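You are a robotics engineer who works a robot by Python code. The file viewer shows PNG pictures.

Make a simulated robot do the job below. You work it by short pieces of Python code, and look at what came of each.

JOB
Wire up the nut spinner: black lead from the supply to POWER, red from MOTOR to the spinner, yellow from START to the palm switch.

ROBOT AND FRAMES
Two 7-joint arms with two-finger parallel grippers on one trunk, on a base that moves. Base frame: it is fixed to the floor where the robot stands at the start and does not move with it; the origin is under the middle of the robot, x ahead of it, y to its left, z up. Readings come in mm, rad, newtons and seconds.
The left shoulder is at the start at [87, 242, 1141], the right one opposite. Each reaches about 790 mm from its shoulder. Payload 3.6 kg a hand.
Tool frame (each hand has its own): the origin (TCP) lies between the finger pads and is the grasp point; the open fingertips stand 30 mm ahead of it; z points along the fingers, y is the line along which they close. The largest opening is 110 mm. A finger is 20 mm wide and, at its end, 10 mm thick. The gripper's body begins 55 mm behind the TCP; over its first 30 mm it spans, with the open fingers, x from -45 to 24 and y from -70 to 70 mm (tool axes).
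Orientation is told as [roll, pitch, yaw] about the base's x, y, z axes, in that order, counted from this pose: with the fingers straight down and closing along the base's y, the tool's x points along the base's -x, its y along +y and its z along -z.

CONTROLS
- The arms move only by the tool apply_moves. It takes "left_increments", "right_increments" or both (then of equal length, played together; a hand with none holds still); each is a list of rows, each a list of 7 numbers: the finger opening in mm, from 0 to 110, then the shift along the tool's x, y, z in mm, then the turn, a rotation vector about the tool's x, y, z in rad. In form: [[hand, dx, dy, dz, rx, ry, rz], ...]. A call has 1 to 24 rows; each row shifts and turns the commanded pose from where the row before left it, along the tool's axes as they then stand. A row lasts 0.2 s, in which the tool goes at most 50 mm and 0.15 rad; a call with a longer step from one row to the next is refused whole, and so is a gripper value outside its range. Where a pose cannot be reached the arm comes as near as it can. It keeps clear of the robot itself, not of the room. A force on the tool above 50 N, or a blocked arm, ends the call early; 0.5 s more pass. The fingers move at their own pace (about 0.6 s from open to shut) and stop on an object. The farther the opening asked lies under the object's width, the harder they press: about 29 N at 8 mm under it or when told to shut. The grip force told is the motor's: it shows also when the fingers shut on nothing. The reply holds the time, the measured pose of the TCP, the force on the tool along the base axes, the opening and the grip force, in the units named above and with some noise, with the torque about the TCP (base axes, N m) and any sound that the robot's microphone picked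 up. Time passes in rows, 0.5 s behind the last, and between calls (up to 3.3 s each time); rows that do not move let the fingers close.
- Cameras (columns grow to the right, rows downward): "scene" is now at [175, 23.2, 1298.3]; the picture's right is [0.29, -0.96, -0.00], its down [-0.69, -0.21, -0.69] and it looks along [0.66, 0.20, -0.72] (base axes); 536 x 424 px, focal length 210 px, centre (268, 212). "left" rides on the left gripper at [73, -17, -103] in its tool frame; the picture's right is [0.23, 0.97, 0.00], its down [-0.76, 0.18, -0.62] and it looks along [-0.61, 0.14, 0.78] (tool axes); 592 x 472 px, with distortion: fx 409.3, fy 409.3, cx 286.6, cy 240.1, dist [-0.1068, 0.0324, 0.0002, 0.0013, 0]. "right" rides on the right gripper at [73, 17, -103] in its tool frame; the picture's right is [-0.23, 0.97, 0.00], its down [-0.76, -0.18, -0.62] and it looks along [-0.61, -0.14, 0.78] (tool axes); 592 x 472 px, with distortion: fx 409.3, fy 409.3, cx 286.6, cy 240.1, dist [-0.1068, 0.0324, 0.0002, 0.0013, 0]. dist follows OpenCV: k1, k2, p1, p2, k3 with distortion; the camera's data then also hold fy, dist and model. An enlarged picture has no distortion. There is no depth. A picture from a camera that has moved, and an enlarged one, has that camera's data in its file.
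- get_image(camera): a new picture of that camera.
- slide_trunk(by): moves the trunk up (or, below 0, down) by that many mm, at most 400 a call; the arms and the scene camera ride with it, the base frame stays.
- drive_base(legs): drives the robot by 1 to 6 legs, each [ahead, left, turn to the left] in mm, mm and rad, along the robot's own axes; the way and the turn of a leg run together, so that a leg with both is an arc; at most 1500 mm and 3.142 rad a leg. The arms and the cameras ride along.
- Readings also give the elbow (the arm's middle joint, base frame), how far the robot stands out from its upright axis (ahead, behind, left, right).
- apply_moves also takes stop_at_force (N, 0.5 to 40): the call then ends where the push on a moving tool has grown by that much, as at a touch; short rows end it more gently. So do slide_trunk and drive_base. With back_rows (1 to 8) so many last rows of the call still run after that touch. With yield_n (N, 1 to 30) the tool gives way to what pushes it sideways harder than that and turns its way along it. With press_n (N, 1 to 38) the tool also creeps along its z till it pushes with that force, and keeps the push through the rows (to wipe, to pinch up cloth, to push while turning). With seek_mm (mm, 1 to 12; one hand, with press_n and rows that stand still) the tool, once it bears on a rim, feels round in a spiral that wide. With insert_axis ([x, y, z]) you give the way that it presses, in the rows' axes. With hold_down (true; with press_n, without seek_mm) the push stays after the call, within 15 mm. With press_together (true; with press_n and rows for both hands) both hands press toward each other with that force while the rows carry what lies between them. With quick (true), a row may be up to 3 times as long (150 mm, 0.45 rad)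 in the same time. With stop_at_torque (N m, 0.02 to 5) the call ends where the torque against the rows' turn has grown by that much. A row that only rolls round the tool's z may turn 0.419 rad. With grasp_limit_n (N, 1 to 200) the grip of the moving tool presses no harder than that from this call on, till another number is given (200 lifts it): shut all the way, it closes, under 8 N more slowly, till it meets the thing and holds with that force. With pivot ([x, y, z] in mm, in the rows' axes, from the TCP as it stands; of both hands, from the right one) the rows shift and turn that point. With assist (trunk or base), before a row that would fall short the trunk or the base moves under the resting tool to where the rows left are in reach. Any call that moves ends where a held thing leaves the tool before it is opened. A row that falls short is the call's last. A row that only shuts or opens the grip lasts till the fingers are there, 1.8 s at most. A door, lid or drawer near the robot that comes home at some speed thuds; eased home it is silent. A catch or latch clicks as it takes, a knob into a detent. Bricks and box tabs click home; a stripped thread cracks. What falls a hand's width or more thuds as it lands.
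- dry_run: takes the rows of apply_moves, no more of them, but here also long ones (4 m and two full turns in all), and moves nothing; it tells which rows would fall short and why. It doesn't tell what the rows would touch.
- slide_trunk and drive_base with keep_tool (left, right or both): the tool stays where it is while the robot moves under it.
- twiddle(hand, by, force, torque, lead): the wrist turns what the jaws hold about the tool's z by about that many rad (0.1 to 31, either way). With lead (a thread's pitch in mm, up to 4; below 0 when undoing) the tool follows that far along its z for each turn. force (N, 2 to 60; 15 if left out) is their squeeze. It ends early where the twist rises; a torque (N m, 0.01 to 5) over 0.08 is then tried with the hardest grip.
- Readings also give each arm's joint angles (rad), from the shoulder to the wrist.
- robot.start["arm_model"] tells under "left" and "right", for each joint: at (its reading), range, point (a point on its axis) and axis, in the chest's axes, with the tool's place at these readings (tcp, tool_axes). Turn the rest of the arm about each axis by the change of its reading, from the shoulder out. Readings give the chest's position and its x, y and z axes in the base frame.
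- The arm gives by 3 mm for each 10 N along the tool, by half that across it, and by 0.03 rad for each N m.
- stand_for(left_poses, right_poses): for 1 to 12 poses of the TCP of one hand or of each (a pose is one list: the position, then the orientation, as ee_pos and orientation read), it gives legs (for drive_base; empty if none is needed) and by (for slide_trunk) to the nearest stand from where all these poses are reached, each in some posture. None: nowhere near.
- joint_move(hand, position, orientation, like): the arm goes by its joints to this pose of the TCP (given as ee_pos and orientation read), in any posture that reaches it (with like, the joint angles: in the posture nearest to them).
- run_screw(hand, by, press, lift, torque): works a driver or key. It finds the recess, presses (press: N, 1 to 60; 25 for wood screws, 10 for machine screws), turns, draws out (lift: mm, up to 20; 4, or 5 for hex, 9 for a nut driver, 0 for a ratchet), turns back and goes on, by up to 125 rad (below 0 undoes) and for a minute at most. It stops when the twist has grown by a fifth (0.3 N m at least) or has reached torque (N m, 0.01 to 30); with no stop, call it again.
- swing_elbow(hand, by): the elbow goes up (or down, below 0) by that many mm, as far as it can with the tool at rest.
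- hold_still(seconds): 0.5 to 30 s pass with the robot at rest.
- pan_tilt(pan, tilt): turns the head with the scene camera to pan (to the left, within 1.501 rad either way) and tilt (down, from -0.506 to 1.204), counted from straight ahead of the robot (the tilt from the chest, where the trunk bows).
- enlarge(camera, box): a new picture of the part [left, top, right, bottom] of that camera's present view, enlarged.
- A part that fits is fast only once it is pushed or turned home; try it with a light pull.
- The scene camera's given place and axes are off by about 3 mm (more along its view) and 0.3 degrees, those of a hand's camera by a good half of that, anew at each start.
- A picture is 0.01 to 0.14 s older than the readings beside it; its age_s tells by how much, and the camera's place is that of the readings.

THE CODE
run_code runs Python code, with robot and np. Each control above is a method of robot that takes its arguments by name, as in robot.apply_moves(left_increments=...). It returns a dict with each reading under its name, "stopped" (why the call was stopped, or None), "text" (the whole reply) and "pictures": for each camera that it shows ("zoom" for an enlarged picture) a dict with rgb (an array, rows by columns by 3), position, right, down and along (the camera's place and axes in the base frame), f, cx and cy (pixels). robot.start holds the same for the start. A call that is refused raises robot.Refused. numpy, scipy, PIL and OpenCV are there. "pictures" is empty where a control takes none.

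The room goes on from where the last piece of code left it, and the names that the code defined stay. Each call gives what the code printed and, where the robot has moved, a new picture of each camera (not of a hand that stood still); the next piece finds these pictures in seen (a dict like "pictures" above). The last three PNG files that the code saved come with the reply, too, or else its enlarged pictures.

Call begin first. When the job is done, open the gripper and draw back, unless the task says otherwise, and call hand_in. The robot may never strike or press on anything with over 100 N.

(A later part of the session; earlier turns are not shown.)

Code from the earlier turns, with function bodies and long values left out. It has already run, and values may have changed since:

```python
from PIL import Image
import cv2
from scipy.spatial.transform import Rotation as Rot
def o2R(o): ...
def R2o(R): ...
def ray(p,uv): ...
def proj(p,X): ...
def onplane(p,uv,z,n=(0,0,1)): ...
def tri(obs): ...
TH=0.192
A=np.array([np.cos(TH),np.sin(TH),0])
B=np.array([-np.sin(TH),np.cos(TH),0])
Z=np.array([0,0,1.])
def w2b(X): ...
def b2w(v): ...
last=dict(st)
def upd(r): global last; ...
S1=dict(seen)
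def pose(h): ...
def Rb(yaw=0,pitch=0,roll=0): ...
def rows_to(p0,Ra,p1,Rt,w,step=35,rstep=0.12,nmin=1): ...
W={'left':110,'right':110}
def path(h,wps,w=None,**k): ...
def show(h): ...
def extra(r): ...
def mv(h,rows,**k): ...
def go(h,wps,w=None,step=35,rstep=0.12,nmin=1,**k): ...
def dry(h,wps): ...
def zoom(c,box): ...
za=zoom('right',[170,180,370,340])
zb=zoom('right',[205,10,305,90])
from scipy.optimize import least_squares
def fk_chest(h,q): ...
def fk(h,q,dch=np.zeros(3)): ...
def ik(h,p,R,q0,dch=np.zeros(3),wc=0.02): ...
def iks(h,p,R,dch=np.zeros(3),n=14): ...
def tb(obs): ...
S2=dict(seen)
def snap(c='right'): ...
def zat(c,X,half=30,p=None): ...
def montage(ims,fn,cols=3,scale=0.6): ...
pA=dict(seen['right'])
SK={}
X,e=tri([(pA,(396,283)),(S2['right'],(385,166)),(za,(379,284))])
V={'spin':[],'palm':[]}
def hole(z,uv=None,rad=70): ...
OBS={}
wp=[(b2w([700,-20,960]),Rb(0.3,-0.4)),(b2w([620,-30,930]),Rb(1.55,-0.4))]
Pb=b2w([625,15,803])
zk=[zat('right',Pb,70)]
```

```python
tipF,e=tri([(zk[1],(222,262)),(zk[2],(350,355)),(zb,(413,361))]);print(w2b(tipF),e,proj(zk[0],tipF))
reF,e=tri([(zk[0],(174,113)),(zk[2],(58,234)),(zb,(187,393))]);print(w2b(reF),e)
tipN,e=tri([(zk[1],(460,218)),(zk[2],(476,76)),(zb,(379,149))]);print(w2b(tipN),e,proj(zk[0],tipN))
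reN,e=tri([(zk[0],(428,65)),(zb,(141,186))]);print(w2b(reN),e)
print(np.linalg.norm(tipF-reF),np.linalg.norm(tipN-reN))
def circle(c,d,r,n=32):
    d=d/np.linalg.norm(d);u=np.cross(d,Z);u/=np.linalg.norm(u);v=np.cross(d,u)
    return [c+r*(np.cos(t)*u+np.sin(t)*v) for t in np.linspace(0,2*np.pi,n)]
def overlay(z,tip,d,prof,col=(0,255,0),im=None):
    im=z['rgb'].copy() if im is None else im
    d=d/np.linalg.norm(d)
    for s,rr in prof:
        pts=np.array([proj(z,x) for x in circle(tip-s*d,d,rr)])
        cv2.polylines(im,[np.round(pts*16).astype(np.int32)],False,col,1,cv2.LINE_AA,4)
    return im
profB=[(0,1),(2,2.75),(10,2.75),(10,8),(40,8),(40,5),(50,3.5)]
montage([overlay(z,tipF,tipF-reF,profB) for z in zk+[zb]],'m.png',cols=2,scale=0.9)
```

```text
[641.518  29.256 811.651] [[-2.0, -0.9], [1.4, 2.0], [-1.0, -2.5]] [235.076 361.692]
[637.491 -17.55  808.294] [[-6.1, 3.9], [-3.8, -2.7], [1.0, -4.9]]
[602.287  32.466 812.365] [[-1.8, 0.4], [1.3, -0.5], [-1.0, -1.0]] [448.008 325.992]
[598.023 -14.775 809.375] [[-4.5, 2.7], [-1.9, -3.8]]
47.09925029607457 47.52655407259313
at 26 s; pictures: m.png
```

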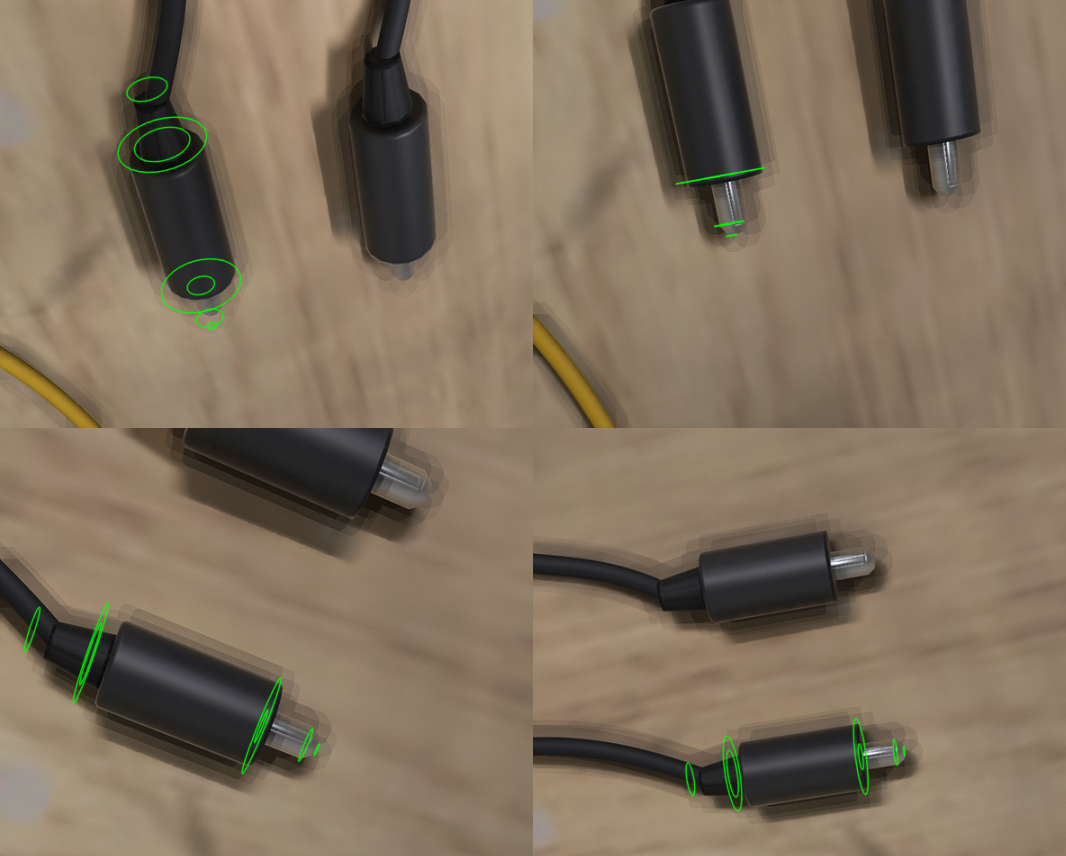

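```python
ps=[snap() for i in range(6)]
print(np.std([p['position'] for p in ps],0),np.std([p['along'] for p in ps],0)*1000)
for p in ps[:3]:
    t,R=p['tcp'];print(R.T@(p['position']-t),R.T@p['along'],R.T@p['right'])
CAL=[ps[0]]
for pos,yaw,pit,rol in [([660,60,930],0,0.2,0),([620,60,930],0,-0.2,0),([640,-20,910],0.8,-0.35,0),([650,-30,900],1.55,-0.4,0),([680,40,930],1.55,0.1,0.0),([690,20,930],2.1,0.0,0),([640,0,930],0.7,0,0.25),([640,70,930],-0.4,0.0,0)]:
    go('right',[(b2w(pos),Rb(yaw,pit,rol))]);robot.hold_still(seconds=0.5);CAL.append(snap())
montage([p['rgb'] for p in CAL],'m.png',cols=3,scale=0.6)
```

```text
[0. 0. 0.] [0. 0. 0.]
[  73.017   17.053 -101.729] [-0.609 -0.14   0.781] [-0.226  0.974 -0.002]
[  73.017   17.053 -101.729] [-0.609 -0.14   0.781] [-0.226  0.974 -0.002]
[  73.017   17.053 -101.729] [-0.609 -0.14   0.781] [-0.226  0.974 -0.002]
   > right joints allow a turn about the tool's z of: [1.745, -5.236]
right t 27.4 bench [658.4  61.2 930.1] rpy [-0.007  0.199 -0.005] F [ 0.  -0.3  0.6] w 110.0 g 0.0 stop None
   > right joints allow a turn about the tool's z of: [1.396, -5.236]
right t 29.2 bench [620.2  60.2 930.5] rpy [ 0.004 -0.2   -0.002] F [0.1 0.2 1.1] w 110.0 g 0.0 stop None
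   > right joints allow a turn about the tool's z of: [2.094, -3.84]
right t 31.5 bench [640.2 -21.7 910.1] rpy [-0.003 -0.358  0.801] F [ 0.   0.  -0.4] w 110.0 g 0.2 stop None
   > right joints allow a turn about the tool's z of: [3.84, -2.793]
right t 34.4 bench [650.5 -30.7 900.6] rpy [ 0.005 -0.399  1.548] F [ 0.9 -0.3  0.8] w 110.0 g 0.0 stop None
   > right joints allow a turn about the tool's z of: [3.316, -3.665]
right t 36.6 bench [680.2  42.2 929.6] rpy [-0.003  0.101  1.553] F [-0.1  0.1  0.4] w 110.0 g 0.1 stop None
   > right joints allow a turn about the tool's z of: [4.014, -3.142]
right t 38.6 bench [688.4  18.4 929.1] rpy [ 0.004 -0.003  2.104] F [ 0.2  0.4 -0.4] w 110.0 g 0.0 stop None
   > right joints allow a turn about the tool's z of: [2.793, -4.538]
right t 41.9 bench [640.9   1.2 929.8] rpy [ 0.251 -0.003  0.691] F [-0.6 -0.3 -0.1] w 110.0 g 0.0 stop None
   > right joints allow a turn about the tool's z of: [1.396, -5.76]
right t 44.8 bench [640.2  69.6 930.2] rpy [-0.001  0.001 -0.4  ] F [-0.3 -0.7  0.5] w 110.0 g 0.0 stop None
at 45 s; pictures: scene, right, m.png
```

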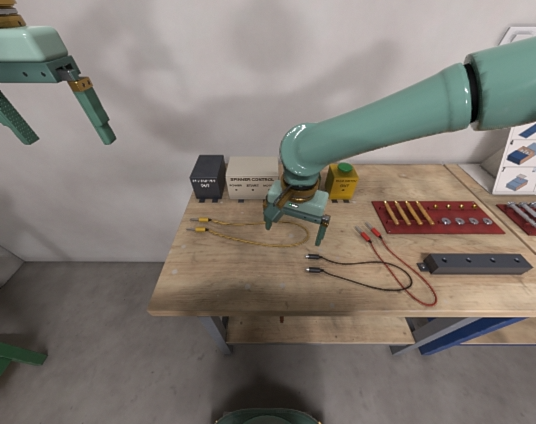

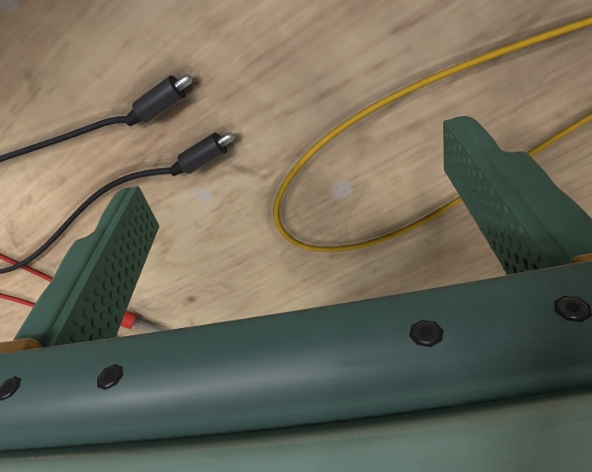

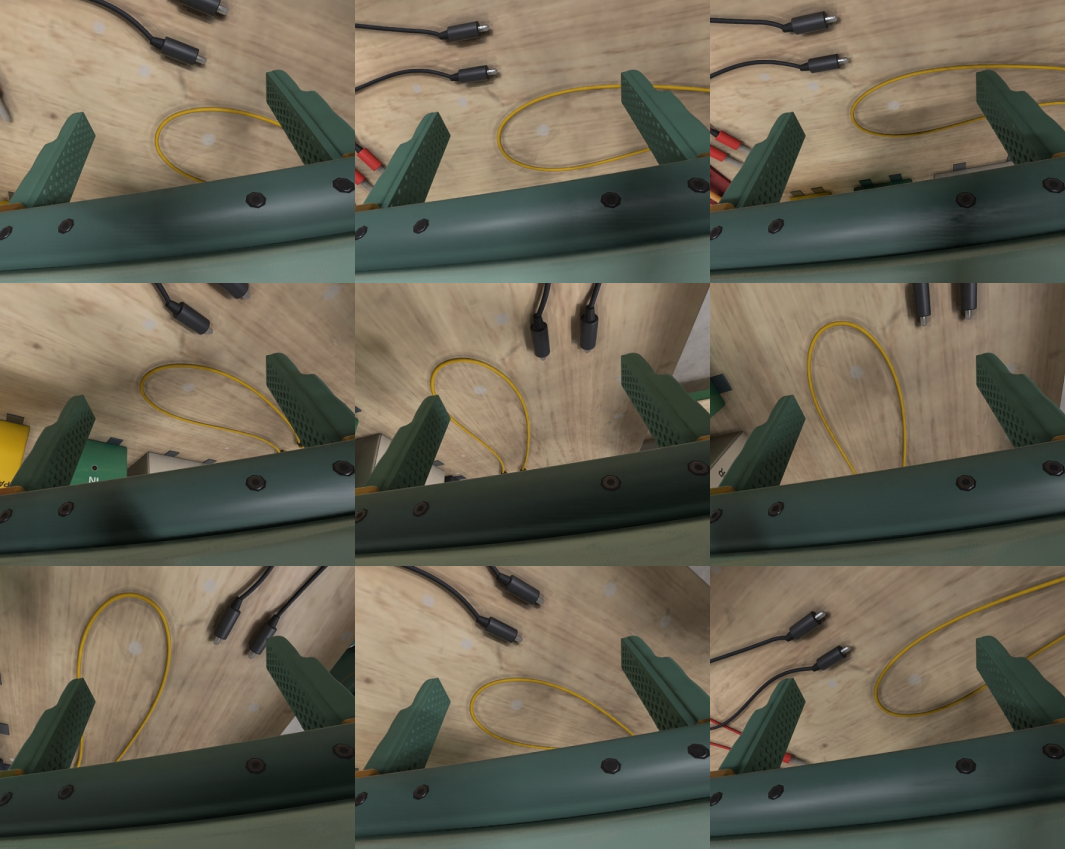

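```python
r=robot.get_image(camera='right');print(r.keys())
def camR(p): return np.array([p['right'],p['down'],p['along']],float).T
for p in CAL[1:]:
    t,R=p['tcp'];print(R.T@(p['position']-t),(R.T@camR(p)).T.ravel())
def projN(p,X):
    d=(X-p['position'])@camR(p);x=d[...,0]/d[...,2];y=d[...,1]/d[...,2]
    if p.get('dist') is not None:
        k1,k2,p1,p2,k3=p['dist']; r2=x*x+y*y; s=1+k1*r2+k2*r2*r2
        x,y=x*s+2*p1*x*y+p2*(r2+2*x*x), y*s+p1*(r2+2*y*y)+2*p2*x*y
    u=p['cx']+p['f']*x;v=p['cy']+p.get('fy',p['f'])*y
    u=np.where(d[...,2]>1,u,-1e4);return np.stack([u,v],-1)
def ortho(p,a0,a1,b0,b1,z,res=0.5):
    aa,bb=np.meshgrid(np.arange(a1,a0,-res),np.arange(b1,b0,-res),indexing='ij')
    X=aa[...,None]*A+bb[...,None]*B+z*Z;uv=projN(p,X).astype(np.float32)
    return cv2.remap(p['rgb'],uv[...,0],uv[...,1],cv2.INTER_CUBIC),X,uv
O=[]
for p in CAL:
    im,X,uv=ortho(p,540,820,-80,220,802)
    f=im.astype(float);wood=(f[...,0]>f[...,1]*1.03)&(f[...,2]>0.5*f[...,0])&(f[...,0]>70)&(f[...,1]>0.7*f[...,0])
    wood=cv2.morphologyEx(wood.astype(np.uint8),cv2.MORPH_CLOSE,np.ones((3,3)))
    wood=cv2.erode(wood,np.ones((9,9)))
    g=np.log(f.mean(2)+5).astype(np.float32);g=cv2.GaussianBlur(g,(0,0),1.2)-cv2.GaussianBlur(g,(0,0),5)
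    O.append((g,wood,X,uv))
M=[];hs=24;sr=10
for i in range(len(O)):
  for j in range(i+1,len(O)):
    gi,wi,X,uvi=O[i];gj,wj,_,uvj=O[j]
    for y in range(40,gi.shape[0]-40,24):
      for x in range(40,gi.shape[1]-40,24):
        if wi[y-hs:y+hs+1,x-hs:x+hs+1].min()==0 or wj[y-hs:y+hs+1,x-hs:x+hs+1].min()==0: continue
        c=cv2.matchTemplate(gj[y-hs-sr:y+hs+sr+1,x-hs-sr:x+hs+sr+1],gi[y-hs:y+hs+1,x-hs:x+hs+1],cv2.TM_CCOEFF_NORMED)
        yy,xx=np.unravel_index(c.argmax(),c.shape)
        if c.max()<0.75 or min(yy,xx)==0 or max(yy,xx)==2*sr: continue
        Hs=np.array([[c[yy+1,xx]+c[yy-1,xx]-2*c[yy,xx],0],[0,c[yy,xx+1]+c[yy,xx-1]-2*c[yy,xx]]]);Hs[0,1]=Hs[1,0]=(c[yy+1,xx+1]+c[yy-1,xx-1]-c[yy+1,xx-1]-c[yy-1,xx+1])/4
        if np.linalg.eigvalsh(-Hs)[0]<0.008: continue
        d=-np.linalg.solve(Hs,[(c[yy+1,xx]-c[yy-1,xx])/2,(c[yy,xx+1]-c[yy,xx-1])/2])+[yy-sr,xx-sr]
        M.append((i,j,X[y,x],X[y,x]-0.5*d[0]*A-0.5*d[1]*B))
print(len(M))
I=np.array([m[0] for m in M]);J=np.array([m[1] for m in M]);CP=np.array([p['position'] for p in CAL]);CR=np.array([camR(p) for p in CAL])
di=np.einsum('nij,ni->nj',CR[I],np.array([m[2] for m in M])-CP[I]);dj=np.einsum('nij,ni->nj',CR[J],np.array([m[3] for m in M])-CP[J])
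def res(x):
    dR=Rot.from_rotvec(x[3:6]/1000).as_matrix()
    def hit(I,d):
        o=CP[I]+CR[I]@x[:3];dd=np.einsum('nij,nj->ni',CR[I],d@dR.T);return o+dd*((x[6]-o[:,2])/dd[:,2])[:,None]
    return np.r_[(hit(I,di)-hit(J,dj))[:,:2].ravel(),x[:3]/2*0.5,x[3:6]/3*0.5]
x0=np.r_[np.zeros(6),802];print(np.std(res(x0)))
s=least_squares(res,x0,loss='soft_l1',f_scale=0.3);print(s.x,np.std(s.fun),np.median(np.abs(s.fun)),np.sqrt(np.diag(np.linalg.inv(s.jac.T@s.jac)))*0.3)
```

```text
dict_keys(['stopped', 'text', 'taken', 'pictures'])
[  73.133   16.828 -103.095] [-0.226  0.974 -0.001 -0.761 -0.177 -0.624 -0.608 -0.14   0.781]
[  72.902   15.421 -102.466] [-0.227  0.974 -0.002 -0.762 -0.179 -0.623 -0.607 -0.14   0.782]
[  71.413   16.495 -101.399] [-0.23   0.973  0.001 -0.763 -0.179 -0.621 -0.604 -0.144  0.784]
[  72.978   16.564 -102.313] [-0.226  0.974  0.002 -0.76  -0.175 -0.626 -0.609 -0.143  0.78 ]
[  73.122   17.665 -103.407] [-0.228  0.974  0.001 -0.76  -0.177 -0.625 -0.609 -0.143  0.78 ]
[  71.725   16.683 -102.55 ] [-0.229  0.974  0.001 -0.761 -0.178 -0.624 -0.607 -0.144  0.782]
[  72.873   15.735 -102.317] [-0.225  0.974  0.001 -0.763 -0.175 -0.622 -0.606 -0.141  0.783]
[  72.388   16.018 -101.544] [-0.224  0.975  0.    -0.761 -0.175 -0.625 -0.609 -0.14   0.781]
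2958
0.988397543984735
[ -1.585  -1.618   1.239  -2.234   3.311   6.061 799.858] 0.6037738147172416 0.3833801012981013 [0.076 0.046 0.079 0.152 0.304 0.169 0.03 ]
at 45 s; pictures: none, as the robot has not moved
```

```python
nV=len(CAL)
def res2(x):
    e=x[7:].reshape(nV,6);dR=Rot.from_rotvec((x[3:6]+e[:,3:])/1000).as_matrix()
    cp=CP+np.einsum('nij,nj->ni',CR,x[:3]+e[:,:3]);cr=CR@dR
    def hit(I,d):
        o=cp[I];dd=np.einsum('nij,nj->ni',cr[I],d);return o+dd*((x[6]-o[:,2])/dd[:,2])[:,None]
    return np.r_[(hit(I,di)-hit(J,dj))[:,:2].ravel()/0.5,x[:3]/1.5,x[3:6]/3,(e/np.array([.4,.4,.4,2,2,2])).ravel()]
s2=least_squares(res2,np.r_[s.x,np.zeros(6*nV)]);print(s2.x[:7],np.std(s2.fun[:2*len(M)])*0.5,np.sqrt(np.diag(np.linalg.inv(s2.jac.T@s2.jac)))[:7]);print(s2.x[7:].reshape(nV,6))
for i in range(6):
    r=upd(robot.hold_still(seconds=0.5));p=snap();t,R=p['tcp'];print(last['time'],t,last['right_orientation'],p['position'],p['along']*1000,R.T@(p['position']-t))
```

```text
[ -0.126  -0.909   2.293  -0.844  -0.31    1.253 800.759] 0.13662264123401263 [0.307 0.466 1.078 0.718 1.397 1.462 0.676]
[[-0.22  -0.146 -0.258 -0.035 -1.383  0.751]
 [-0.618 -0.085  0.304  1.188  0.322 -1.477]
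 [ 0.377 -0.218 -0.022  0.189  1.554  0.562]
 [ 0.259 -0.218 -0.188 -1.879  0.754  0.272]
 [-0.283  0.1    0.732  0.12   0.403  1.558]
 [-0.011 -0.488  0.394 -0.814 -0.511 -0.912]
 [ 0.309  0.158 -0.609  0.415 -1.239  1.277]
 [ 0.113  0.756 -0.015 -0.851  0.461 -1.451]
 [ 0.064  0.076 -0.176  1.292 -0.499 -0.024]]
45.8 [615.6 190.4 929.7] [-0.004, 0.0, -0.204] [ 547.9  221.2 1031.7] [ 565.8 -263.1 -781.4] [  72.536   16.038 -102.065]
46.3 [615.6 190.4 929.7] [-0.004, 0.0, -0.204] [ 548.   221.2 1031.7] [ 565.8 -263.1 -781.4] [  72.438   16.058 -102.065]
46.8 [615.6 190.4 929.7] [-0.004, 0.0, -0.204] [ 547.9  221.2 1031.7] [ 565.8 -263.1 -781.4] [  72.536   16.038 -102.065]
47.3 [615.6 190.4 929.7] [-0.004, 0.0, -0.204] [ 547.9  221.2 1031.7] [ 565.8 -263.2 -781.4] [  72.536   16.038 -102.065]
47.8 [615.6 190.4 929.7] [-0.004, 0.0, -0.204] [ 547.9  221.2 1031.7] [ 565.8 -263.1 -781.4] [  72.536   16.038 -102.065]
48.3 [615.6 190.4 929.7] [-0.004, 0.0, -0.204] [ 547.9  221.2 1031.7] [ 565.8 -263.1 -781.4] [  72.536   16.038 -102.065]
at 48 s; pictures: scene
```

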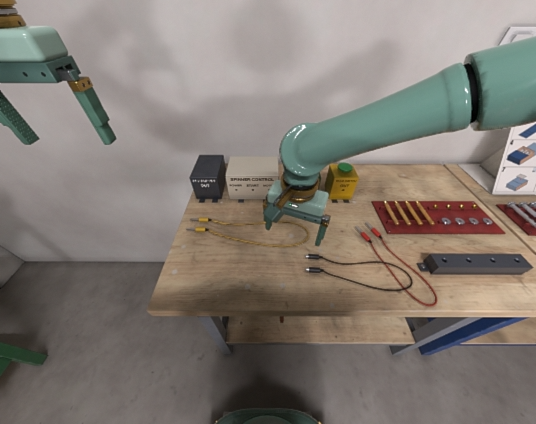

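```python
CX=s2.x[:6].copy();ZT=800.7
def fix(p):
    if p.get('fixed'): return p
    p=dict(p);R=camR(p);p['position']=np.array(p['position'])+R@CX[:3];R=R@Rot.from_rotvec(CX[3:]/1000).as_matrix()
    p['right'],p['down'],p['along']=R.T;p['fixed']=True;return p
def zoom(c,box):
    z=dict(robot.enlarge(camera=c,box=[int(x) for x in box])['pictures']['zoom']);return fix(z) if c=='right' else z
def snap(c='right'):
    p=dict(robot.get_image(camera=c)['pictures'][c]);p['tcp']=pose(c) if c!='scene' else None;return fix(p) if c=='right' else p
def plan(p,a0=480,a1=900,b0=-350,b1=450,z=None,res=0.75,fn='plan.png',grid=50):
    im,_,_=ortho(p,a0,a1,b0,b1,ZT+3 if z is None else z,res);im=im.copy();ov=im.copy()
    for a in range(int(np.ceil(a0/grid))*grid,int(a1),grid):
        y=int(round((a1-a)/res));cv2.line(ov,(0,y),(im.shape[1],y),(0,255,255),1)
    for b in range(int(np.ceil(b0/grid))*grid,int(b1),grid):
        x=int(round((b1-b)/res));cv2.line(ov,(x,0),(x,im.shape[0]),(0,255,255),1)
    im=cv2.addWeighted(im,0.78,ov,0.22,0)
    for a in range(int(np.ceil(a0/grid))*grid,int(a1),grid): cv2.putText(im,str(a),(2,int(round((a1-a)/res))-2),0,0.4,(0,0,255),1)
    for b in range(int(np.ceil(b0/grid))*grid,int(b1),grid): cv2.putText(im,str(b),(int(round((b1-b)/res))+2,im.shape[0]-4),0,0.4,(0,0,255),1)
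    if fn: Image.fromarray(im).save(fn)
    return im
go('right',[(b2w([650,-250,1050]),Rb(0.3,-0.3))])
zs=zoom('scene',[140,120,450,365]);plan(zs);
print(tb([(fix(zk[1]),(222,262)),(fix(zk[2]),(350,355)),(fix(zb),(413,361))]),tb([(fix(zk[0]),(174,113)),(fix(zk[2]),(58,234)),(fix(zb),(187,393))]))
for k in OBS: print(k,tb([(fix(p),uv) for p,uv in OBS[k]]))
```

```text
   > right joints allow a turn about the tool's z of: [2.269, -3.84]
right t 50.8 bench [ 648.9 -254.2 1050.1] rpy [ 0.002 -0.306  0.304] F [-0.8  0.3  0. ] w 110.0 g 0.0 stop None
(array([641.7,  29.2, 811.8]), [[-4.2, -2.4], [3.5, 2.6], [-1.5, -3.8]]) (array([637.6, -17.3, 808.8]), [[-7.7, 4.7], [-3.6, -2.8], [0.5, -6.1]])
spin (array([873.9,   7.6, 844.2]), [[0.6, -4.0], [9.4, 4.9], [-0.8, -0.3], [-0.0, 0.4], [-0.6, -0.5]])
palm (array([ 873. , -122.6,  844.9]), [[1.9, -2.1], [0.7, -0.7], [-0.4, 0.0], [0.2, 0.3], [-0.2, -0.0]])
at 51 s; pictures: scene, right, plan.png
```

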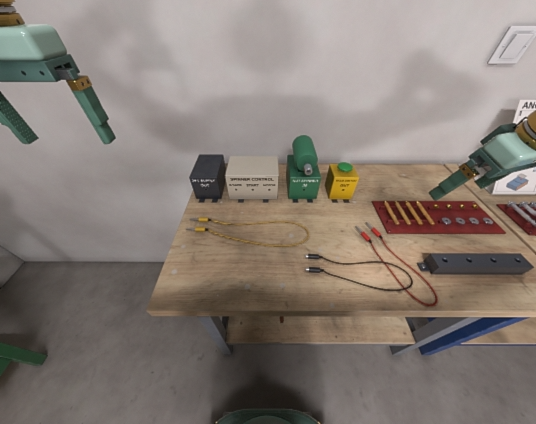

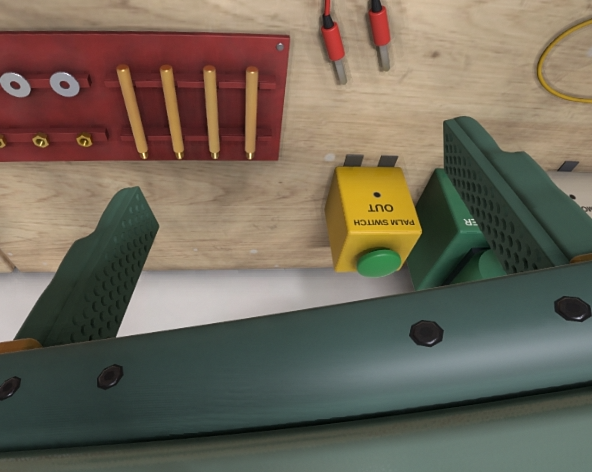

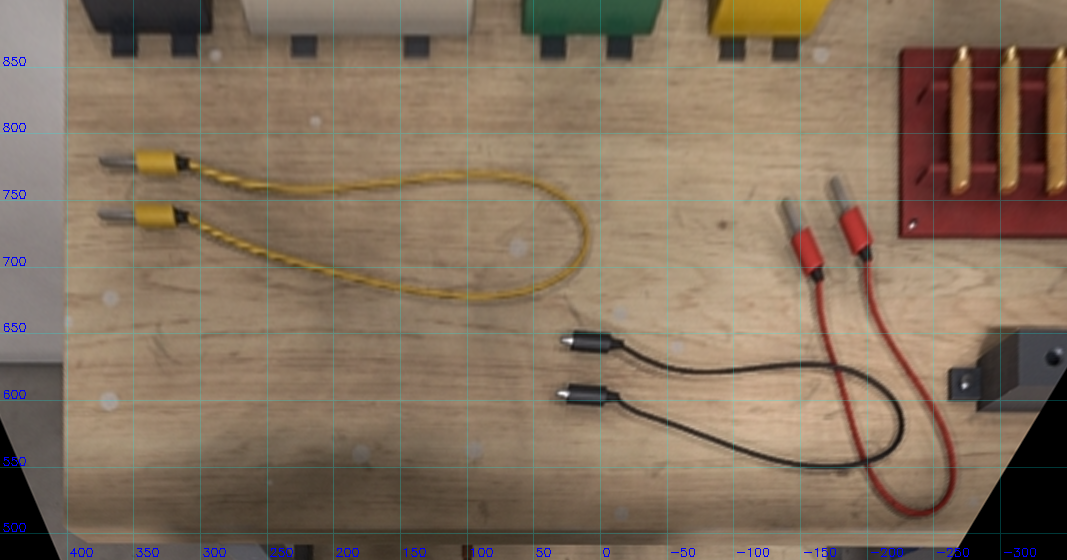

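```python
def touch(h,vec,F=2.0,step=2.5,**k):
    p,R=pose(h);rows=rows_to(p,R,p+np.array(vec,float),R,W[h],step=step)
    return mv(h,rows,stop_at_force=F,**k)
def tcp_for(T,R): return np.array(T)-30*R[:,2]
res_t={}
for th in (0.0,0.5,0.75):
    R=Rb(0,-th)
    low=10*np.sin(th)
    go('right',[(tcp_for(b2w([720,-60,ZT+low+40]),R),R)],w=28)
    go('right',[(tcp_for(b2w([720,-60,ZT+low+8]),R),R)],step=15)
    r=touch('right',[0,0,-14],F=2,step=1.0)
    r=upd(robot.hold_still(seconds=0.5));show('right')
    p,Rr=pose('right');T=p+30*Rr[:,2];print(th,'tip z',T[2],'corner z',T[2]-10*abs(Rr[2,0]))
    res_t[th]=snap()
    go('right',[(p+[0,0,30],None)])
montage([p['rgb'] for p in res_t.values()],'m.png',cols=2,scale=0.9)
```

```text
> right joints allow a turn about the tool's z of: [1.92, -4.538]
right t 52.9 bench [718.5 -55.7 870.8] rpy [-0.004  0.007 -0.005] F [ 1.1  0.3 -0.2] w 27.6 g 0.0 stop None
   > right joints allow a turn about the tool's z of: [1.92, -4.363]
right t 53.9 bench [720.9 -62.5 840.8] rpy [-0.003 -0.003  0.001] F [ 0.3 -0.1  0.4] w 27.6 g 0.1 stop None
   > right joints allow a turn about the tool's z of: [1.92, -4.363]
   > stopped in row 10 (right hand): the force on the tool changed by as much as was asked; the commanded pose now lies on the row's line, as far along as the tool got
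right t 56.5 bench [722.6 -61.5 831.6] rpy [-0.003 -0.003  0.001] F [ 0.5 -0.3  0. ] w 27.5 g 0.0 stop stopped in row 10 (right hand): the force on the tool changed by as much as was asked; the commanded pose now lies on the row's line, as far along as the tool got
right t 57.0 bench [722.6 -61.5 831.6] rpy [-0.003 -0.003  0.003] F [-0.8 -0.9  1.3] w 27.5 g 0.0 stop None
0.0 tip z 801.60026999919 corner z 801.57027004419
   > right joints allow a turn about the tool's z of: [1.92, -4.363]
right t 57.6 bench [723.2 -62.9 859. ] rpy [-0.003 -0.005  0.001] F [0.4 0.1 0.2] w 27.6 g 0.1 stop None
   > right joints allow a turn about the tool's z of: [1.222, -4.887]
right t 58.9 bench [705.  -59.2 874.6] rpy [ 0.009 -0.502 -0.002] F [-0.5 -0.4 -0.8] w 27.6 g 0.0 stop None
   > right joints allow a turn about the tool's z of: [1.222, -5.061]
right t 60.0 bench [705.6 -58.5 837.2] rpy [-0.    -0.501  0.001] F [-0.2 -0.1 -0.1] w 27.6 g 0.0 stop None
   > right joints allow a turn about the tool's z of: [1.222, -5.061]
   > stopped in row 9 (right hand): the force on the tool changed by as much as was asked; the commanded pose now lies on the row's line, as far along as the tool got
right t 62.3 bench [705.1 -58.6 831.7] rpy [ 0.001 -0.501  0.001] F [ 0.2 -0.4  1. ] w 27.6 g 0.1 stop stopped in row 9 (right hand): the force on the tool changed by as much as was asked; the commanded pose now lies on the row's line, as far along as the tool got
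right t 62.8 bench [705.5 -58.6 831.2] rpy [ 0.001 -0.501  0.001] F [-0.4 -0.3  0. ] w 27.6 g 0.0 stop None
0.5 tip z 804.8869322273266 corner z 800.0839034142558
   > right joints allow a turn about the tool's z of: [1.222, -4.887]
right t 63.4 bench [706.4 -58.  860.6] rpy [ 0.001 -0.501  0.001] F [-0.1 -0.8 -0.9] w 27.6 g 0.1 stop None
   > right joints allow a turn about the tool's z of: [1.047, -5.411]
right t 65.2 bench [697.7 -60.7 869.8] rpy [-0.011 -0.743 -0.003] F [0.  0.2 0.6] w 27.6 g 0.1 stop None
   > right joints allow a turn about the tool's z of: [2.443, -5.411]
right t 67.0 bench [701.5 -60.4 840. ] rpy [ 0.    -0.756  0.007] F [0.1 0.8 0. ] w 27.6 g 0.1 stop None
   > right joints allow a turn about the tool's z of: [2.443, -5.411]
   > stopped in row 11 (right hand): the force on the tool changed by as much as was asked; the commanded pose now lies on the row's line, as far along as the tool got
right t 69.8 bench [700.6 -60.  828.9] rpy [ 0.    -0.756  0.005] F [0.4 0.9 1.2] w 27.6 g 0.1 stop stopped in row 11 (right hand): the force on the tool changed by as much as was asked; the commanded pose now lies on the row's line, as far along as the tool got
right t 70.3 bench [700.5 -60.  828.9] rpy [ 0.    -0.756  0.007] F [ 1.  -0.4  2.3] w 27.6 g 0.0 stop None
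0.75 tip z 807.0724232852249 corner z 800.2122573108753
   > right joints allow a turn about the tool's z of: [2.443, -5.411]
right t 70.9 bench [701.7 -63.3 858.2] rpy [ 0.    -0.755  0.008] F [ 0.  -0.5 -0.2] w 27.6 g 0.1 stop None
at 71 s; pictures: scene, right, m.png
```

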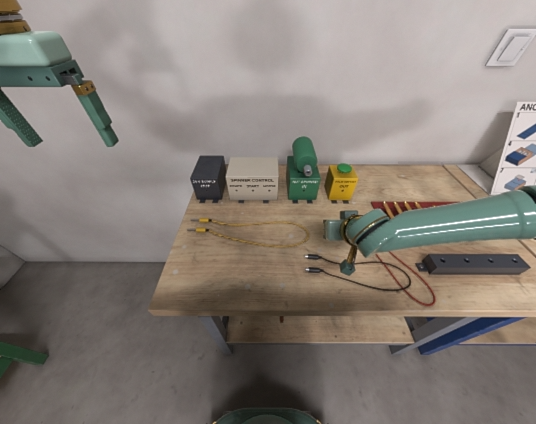

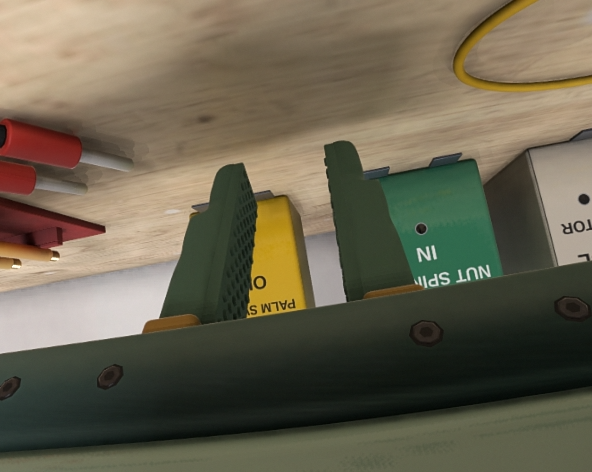

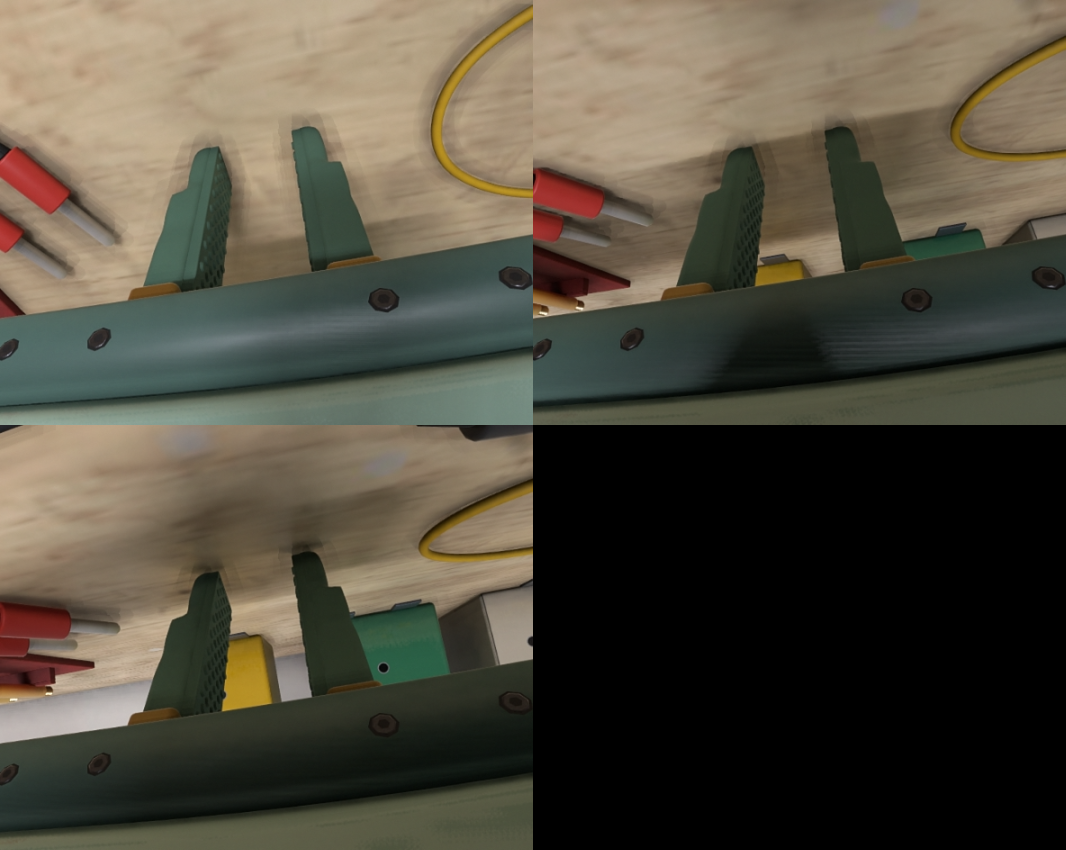

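```python
def extra(r):
    for l in r['text'].split('\n'):
        if not l.startswith(('time','left_','right_','trunk travel','robot x','stands out','chest','head pan','right joints allow','left joints allow')): print('   >',l)
def show(h):
    p,R=pose(h);o=R2o(R)
    print(h,'t',last['time'],'bench',np.round(w2b(p),1),'rpy',np.round([o[0],o[1],o[2]-TH],3),'F',np.round(w2b(last[h+'_ft_force']),1),'w',last[h+'_width'],'g',last[h+'_grasp_force'],'STOP' if last['stopped'] else '')
go('right',[(b2w([690,-70,960]),Rb(0,-0.5))],w=110)
r=upd(robot.drive_base(legs=[[0,240,0]]));extra(r);print(r['robot x, y, heading']);show('right')
r=upd(robot.pan_tilt(pan=-0.25,tilt=0.8))
C1=[snap()]
go('right',[(b2w([720,280,930]),Rb(0,-0.5))]);C1.append(snap())
print(last['right_joint angles'])
Image.fromarray(C1[0]['rgb']).save('c0.png')
```

```text
right t 71.9 bench [691.8 -69.3 962.3] rpy [ 0.006 -0.495 -0.001] F [-0.1 -0.5 -0.5] w 110.1 g 0.1 
[80.5, 388.0, 0.188]
right t 73.6 bench [689.8 166.4 963. ] rpy [ 0.001 -0.496 -0.002] F [ 0.6  0.1 -0.3] w 110.1 g 0.1 
right t 76.1 bench [720.2 280.5 929.5] rpy [-0.001 -0.502 -0.003] F [ 0.2  0.5 -0.7] w 110.1 g 0.1 
[2.016, 0.382, -2.037, 1.787, 1.552, -1.297, 1.916]
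at 76 s; pictures: scene, right, left, c0.png
```

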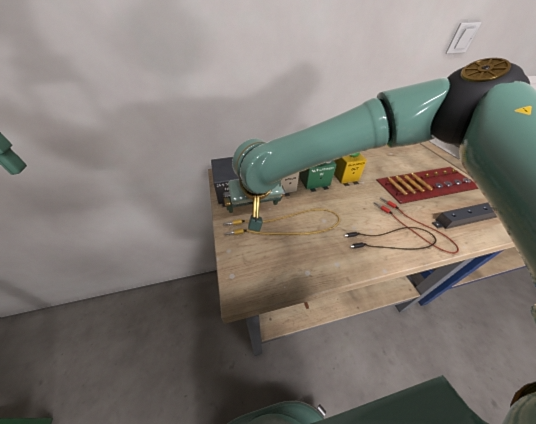

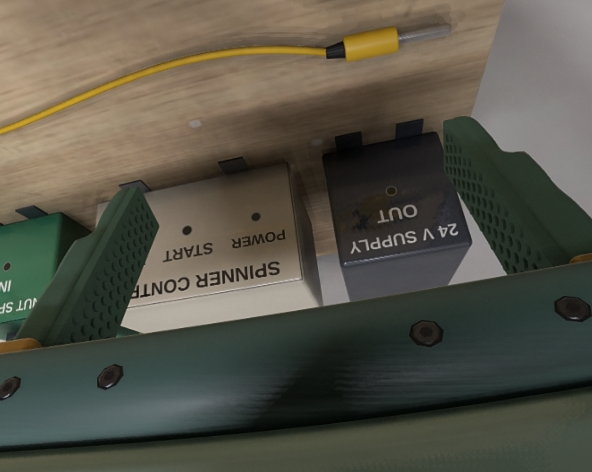

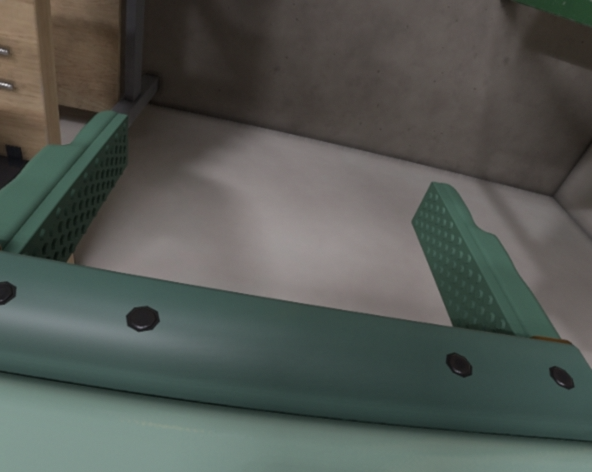

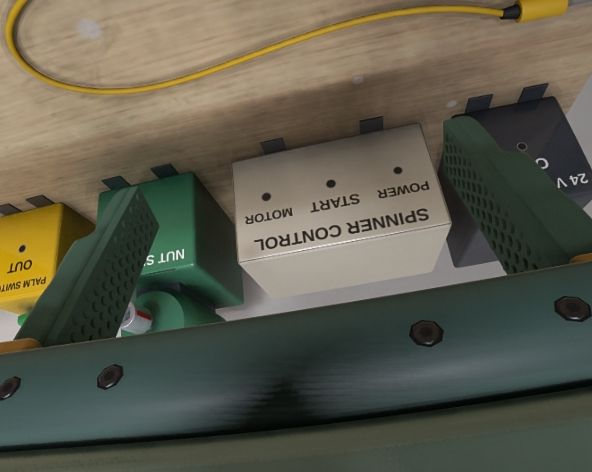

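```python
OBS['sup']=[(C1[0],(522,147)),(C1[1],(391,190.5))]
OBS['pow']=[(C1[0],(398,170.5)),(C1[1],(256,216.5))]
OBS['start']=[(C1[0],(331,183.5)),(C1[1],(187,230.5))]
OBS['motor']=[(C1[0],(266.5,197)),(fix(S2['right']),(471.5,95)),(fix(S1['right']),(382.5,230.5))]
for k in('sup','pow','start','motor'): SK[k]=tri(OBS[k])[0];print(k,tb(OBS[k]))
VV=[]
for pos,yaw,pit,ks in [([775,330,900],0,-0.55,['sup','pow']),([775,250,900],0,-0.55,['sup','pow','start']),([775,175,900],0,-0.55,['pow','start','motor']),([775,100,900],0,-0.55,['start','motor','spin']),([790,150,975],0,-0.1,['pow','start','motor']),([790,290,975],0,-0.1,['sup','pow'])]:
    go('right',[(b2w(pos),Rb(yaw,pit))]);upd(robot.hold_still(seconds=0.5));p=snap();C1.append(p)
    for k in ks: VV.append((k,zat('right',SK[k],40,p)))
ims=[]
for k,z in VV:
    im=z['rgb'].copy();cv2.putText(im,k,(10,40),0,1.3,(0,255,255),2);ims.append(im)
montage(ims,'m.png',cols=4,scale=0.45)
```

```text
sup (array([873.3, 333.1, 844.3]), [[-0.3, -0.9], [0.4, 1.0]])
pow (array([872.9, 233.1, 844.4]), [[-0.2, -0.6], [0.3, 0.8]])
start (array([872.2, 178.1, 844.9]), [[-0.1, -0.3], [0.1, 0.4]])
motor (array([874.1, 123.1, 844.6]), [[0.1, 0.1], [-0.0, 0.2], [0.0, -0.1]])
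right t 77.2 bench [772.6 331.1 897.2] rpy [-0.005 -0.544  0.005] F [-0.7  0.1 -0.5] w 110.1 g 0.0 
right t 78.7 bench [776.2 252.  903.2] rpy [ 0.001 -0.55  -0.002] F [ 0.1  0.5 -0.4] w 110.1 g 0.1 
right t 80.3 bench [776.8 174.  902.5] rpy [ 0.003 -0.55   0.   ] F [-0.2 -0.5  0.2] w 110.1 g 0.1 
right t 82.0 bench [774.6 100.2 897.2] rpy [ 0.003 -0.55   0.   ] F [0.  0.1 0.5] w 110.1 g 0.1 
right t 83.8 bench [788.  150.3 975.5] rpy [-0.005 -0.099 -0.003] F [-0.3  1.   0.2] w 110.1 g 0.1 
right t 85.5 bench [789.5 286.6 974.1] rpy [-0.003 -0.097 -0.006] F [-0.  -0.6  1. ] w 110.1 g 0.2
at 86 s; pictures: scene, right, m.png
```

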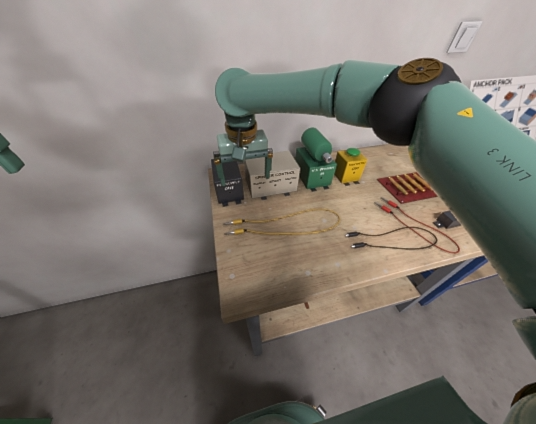

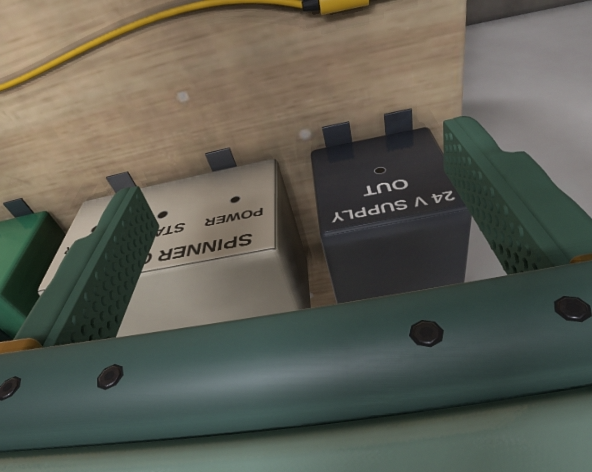

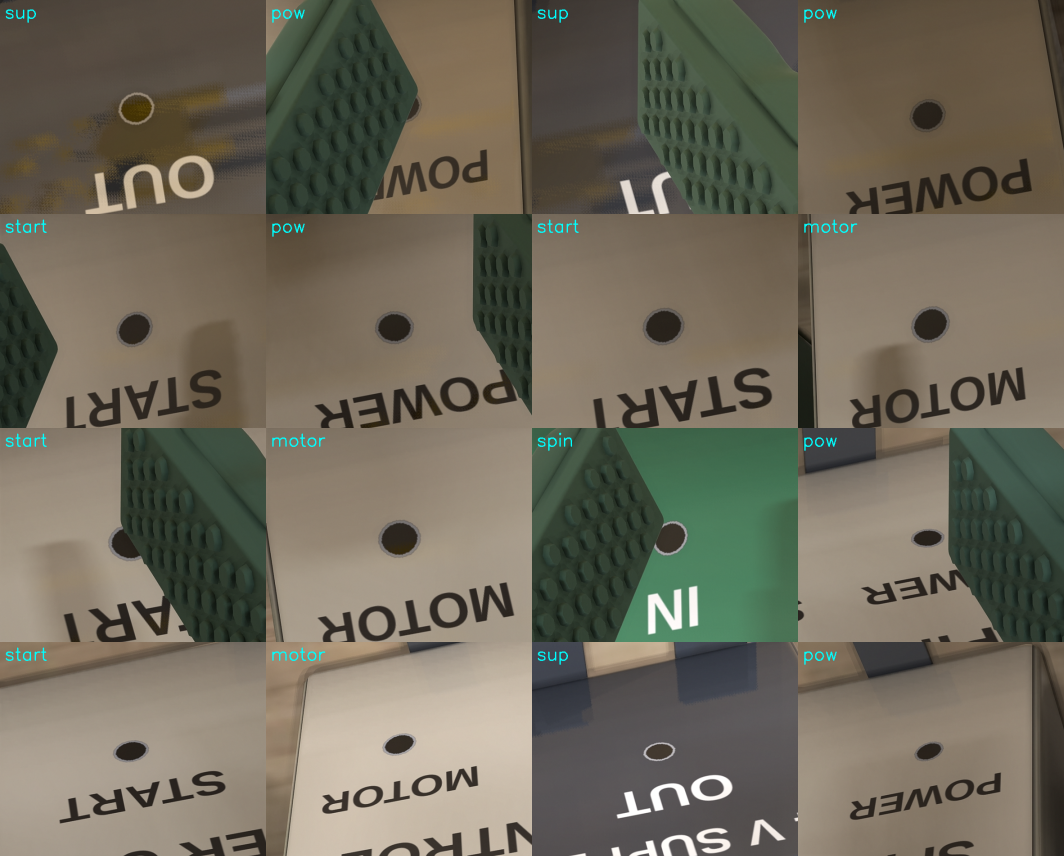

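```python
man={0:(136.5,108.5),14:(659.3-532,751.5-642)}
for i,(k,z) in enumerate(VV):
    if i in(1,2,8,10): continue
    if i in man: c=(np.array(man[i])+0.5)/0.45-0.5
    else:
        c,ax=hole(z,proj(z,SK[k]))
    OBS[k].append((z,c))
for k in('sup','pow','start','motor'): SK[k]=tri(OBS[k])[0];print(k,tb(OBS[k]))
for k in('spin','palm'): SK[k]=tri([(fix(p),uv) for p,uv in OBS[k]])[0]
Py=b2w([757,340,808])
go('right',[(b2w([770,335,910]),Rb(0,0.0))]);upd(robot.hold_still(seconds=0.5));zy=[zat('right',Py,75)]
go('right',[(b2w([760,345,900]),Rb(1.57,-0.1))]);upd(robot.hold_still(seconds=0.5));zy.append(zat('right',Py,75))
print(last['right_joint angles'])
```

```text
sup (array([873.6, 333. , 844.2]), [[-0.5, -0.7], [0.3, 1.2], [-7.8, -2.1], [8.2, -0.9]])
pow (array([872.2, 232.6, 845.5]), [[-0.5, 0.1], [-0.6, 1.8], [2.1, -9.6], [3.3, -4.5], [0.7, 1.2], [2.0, -1.3]])
start (array([871.9, 178. , 845.6]), [[-0.2, 0.3], [-0.1, 1.2], [-0.7, -8.4], [3.0, -3.6], [0.1, 0.5]])
motor (array([872.9, 123. , 845.4]), [[-0.2, 0.3], [0.4, -0.1], [0.1, -0.4], [2.1, -0.2], [-2.5, -3.6], [-0.9, 7.1]])
right t 87.1 bench [771.6 335.1 912.8] rpy [-0.002 -0.002  0.003] F [ 0.3 -0.1 -1. ] w 110.1 g 0.1 
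right t 91.0 bench [761.7 345.7 898.9] rpy [ 0.004 -0.1    1.574] F [-0.3  0.2  0.1] w 110.1 g 0.0 
[1.733, 0.072, -1.726, 0.939, 2.194, -1.62, -0.239]
at 92 s; pictures: scene, right, 162_zoom.png, 166_zoom.png
```

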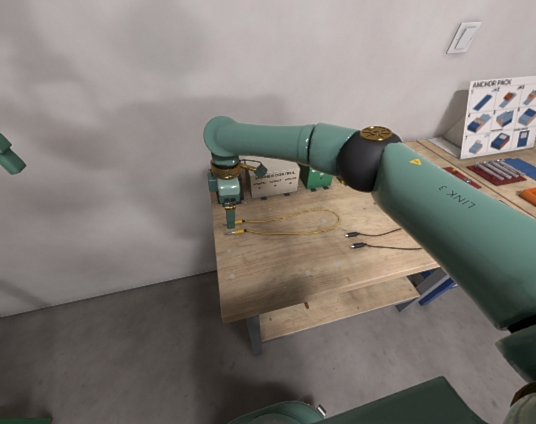

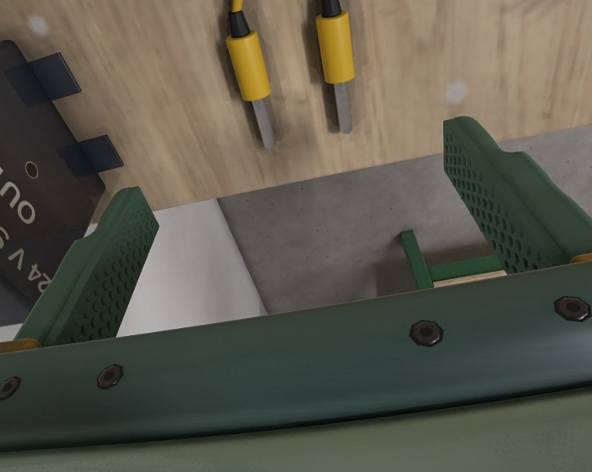

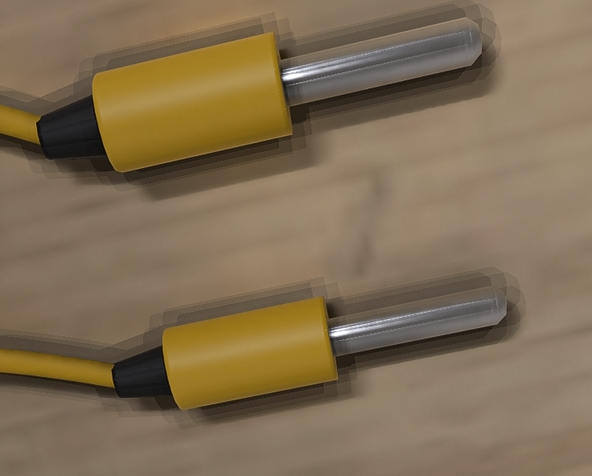

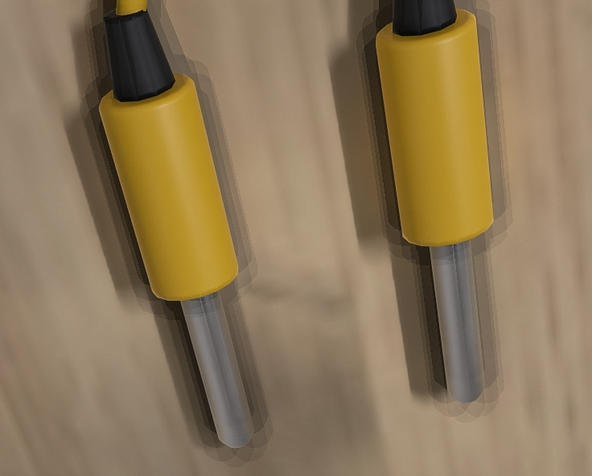

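```python
y1tip,e=tri([(zy[0],(506,304)),(zy[1],(236,444))]);print(w2b(y1tip),e)
y1re,e=tri([(zy[0],(114,381)),(zy[1],(126,15))]);print(w2b(y1re),e)
y2tip,e=tri([(zy[0],(480,41)),(zy[1],(466,398))]);print(w2b(y2tip),e)
for zz in(807.5,809):
  for uv in [(506,304),(333,339),(170,368),(114,381),(480,41),(284,84),(105,122),(40,139)]: print(np.round(w2b(onplane(zy[0],uv,zz)),1),end=' ')
  print()
for a,b in [((324,297),(337,379)),((331,323),(336,354)),((272,33),(291,135)),((282,67),(289,105))]: print(np.linalg.norm(onplane(zy[0],a,808)-onplane(zy[0],b,808)))
go('right',[(b2w([720,200,950]),Rb(0.8,-0.2)),(b2w([690,15,900]),Rb(0.9,-0.1))]);upd(robot.hold_still(seconds=0.5))
p=snap();plan(p,620,820,-80,160,z=ZT+2,res=0.35,grid=20);
```

```text
[774.852 371.354 807.419] [[-0.8, -1.2], [-1.1, 1.0]]
[772.469 304.121 808.42 ] [[-0.9, -1.1], [-1.5, 1.4]]
[735.507 371.945 808.022] [[-1.9, -3.0], [-2.4, 2.0]]
[775.  371.4 807.5] [774.4 342.3 807.5] [773.  314.1 807.5] [773.  304.  807.5] [736.1 372.2 807.5] [735.1 343.  807.5] [734.  315.4 807.5] [734.  304.9 807.5] 
[774.5 371.3 809. ] [773.8 342.4 809. ] [772.5 314.4 809. ] [772.5 304.3 809. ] [735.8 372.1 809. ] [734.8 343.1 809. ] [733.7 315.6 809. ] [733.7 305.3 809. ] 
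14.165930179609717
5.3600226500757
13.835053884067117
5.160774851228227
right t 94.7 bench [688.6  15.7 900.4] rpy [-0.002 -0.104  0.895] F [0.5 0.2 0.2] w 110.1 g 0.1
at 95 s; pictures: scene, right, plan.png
```

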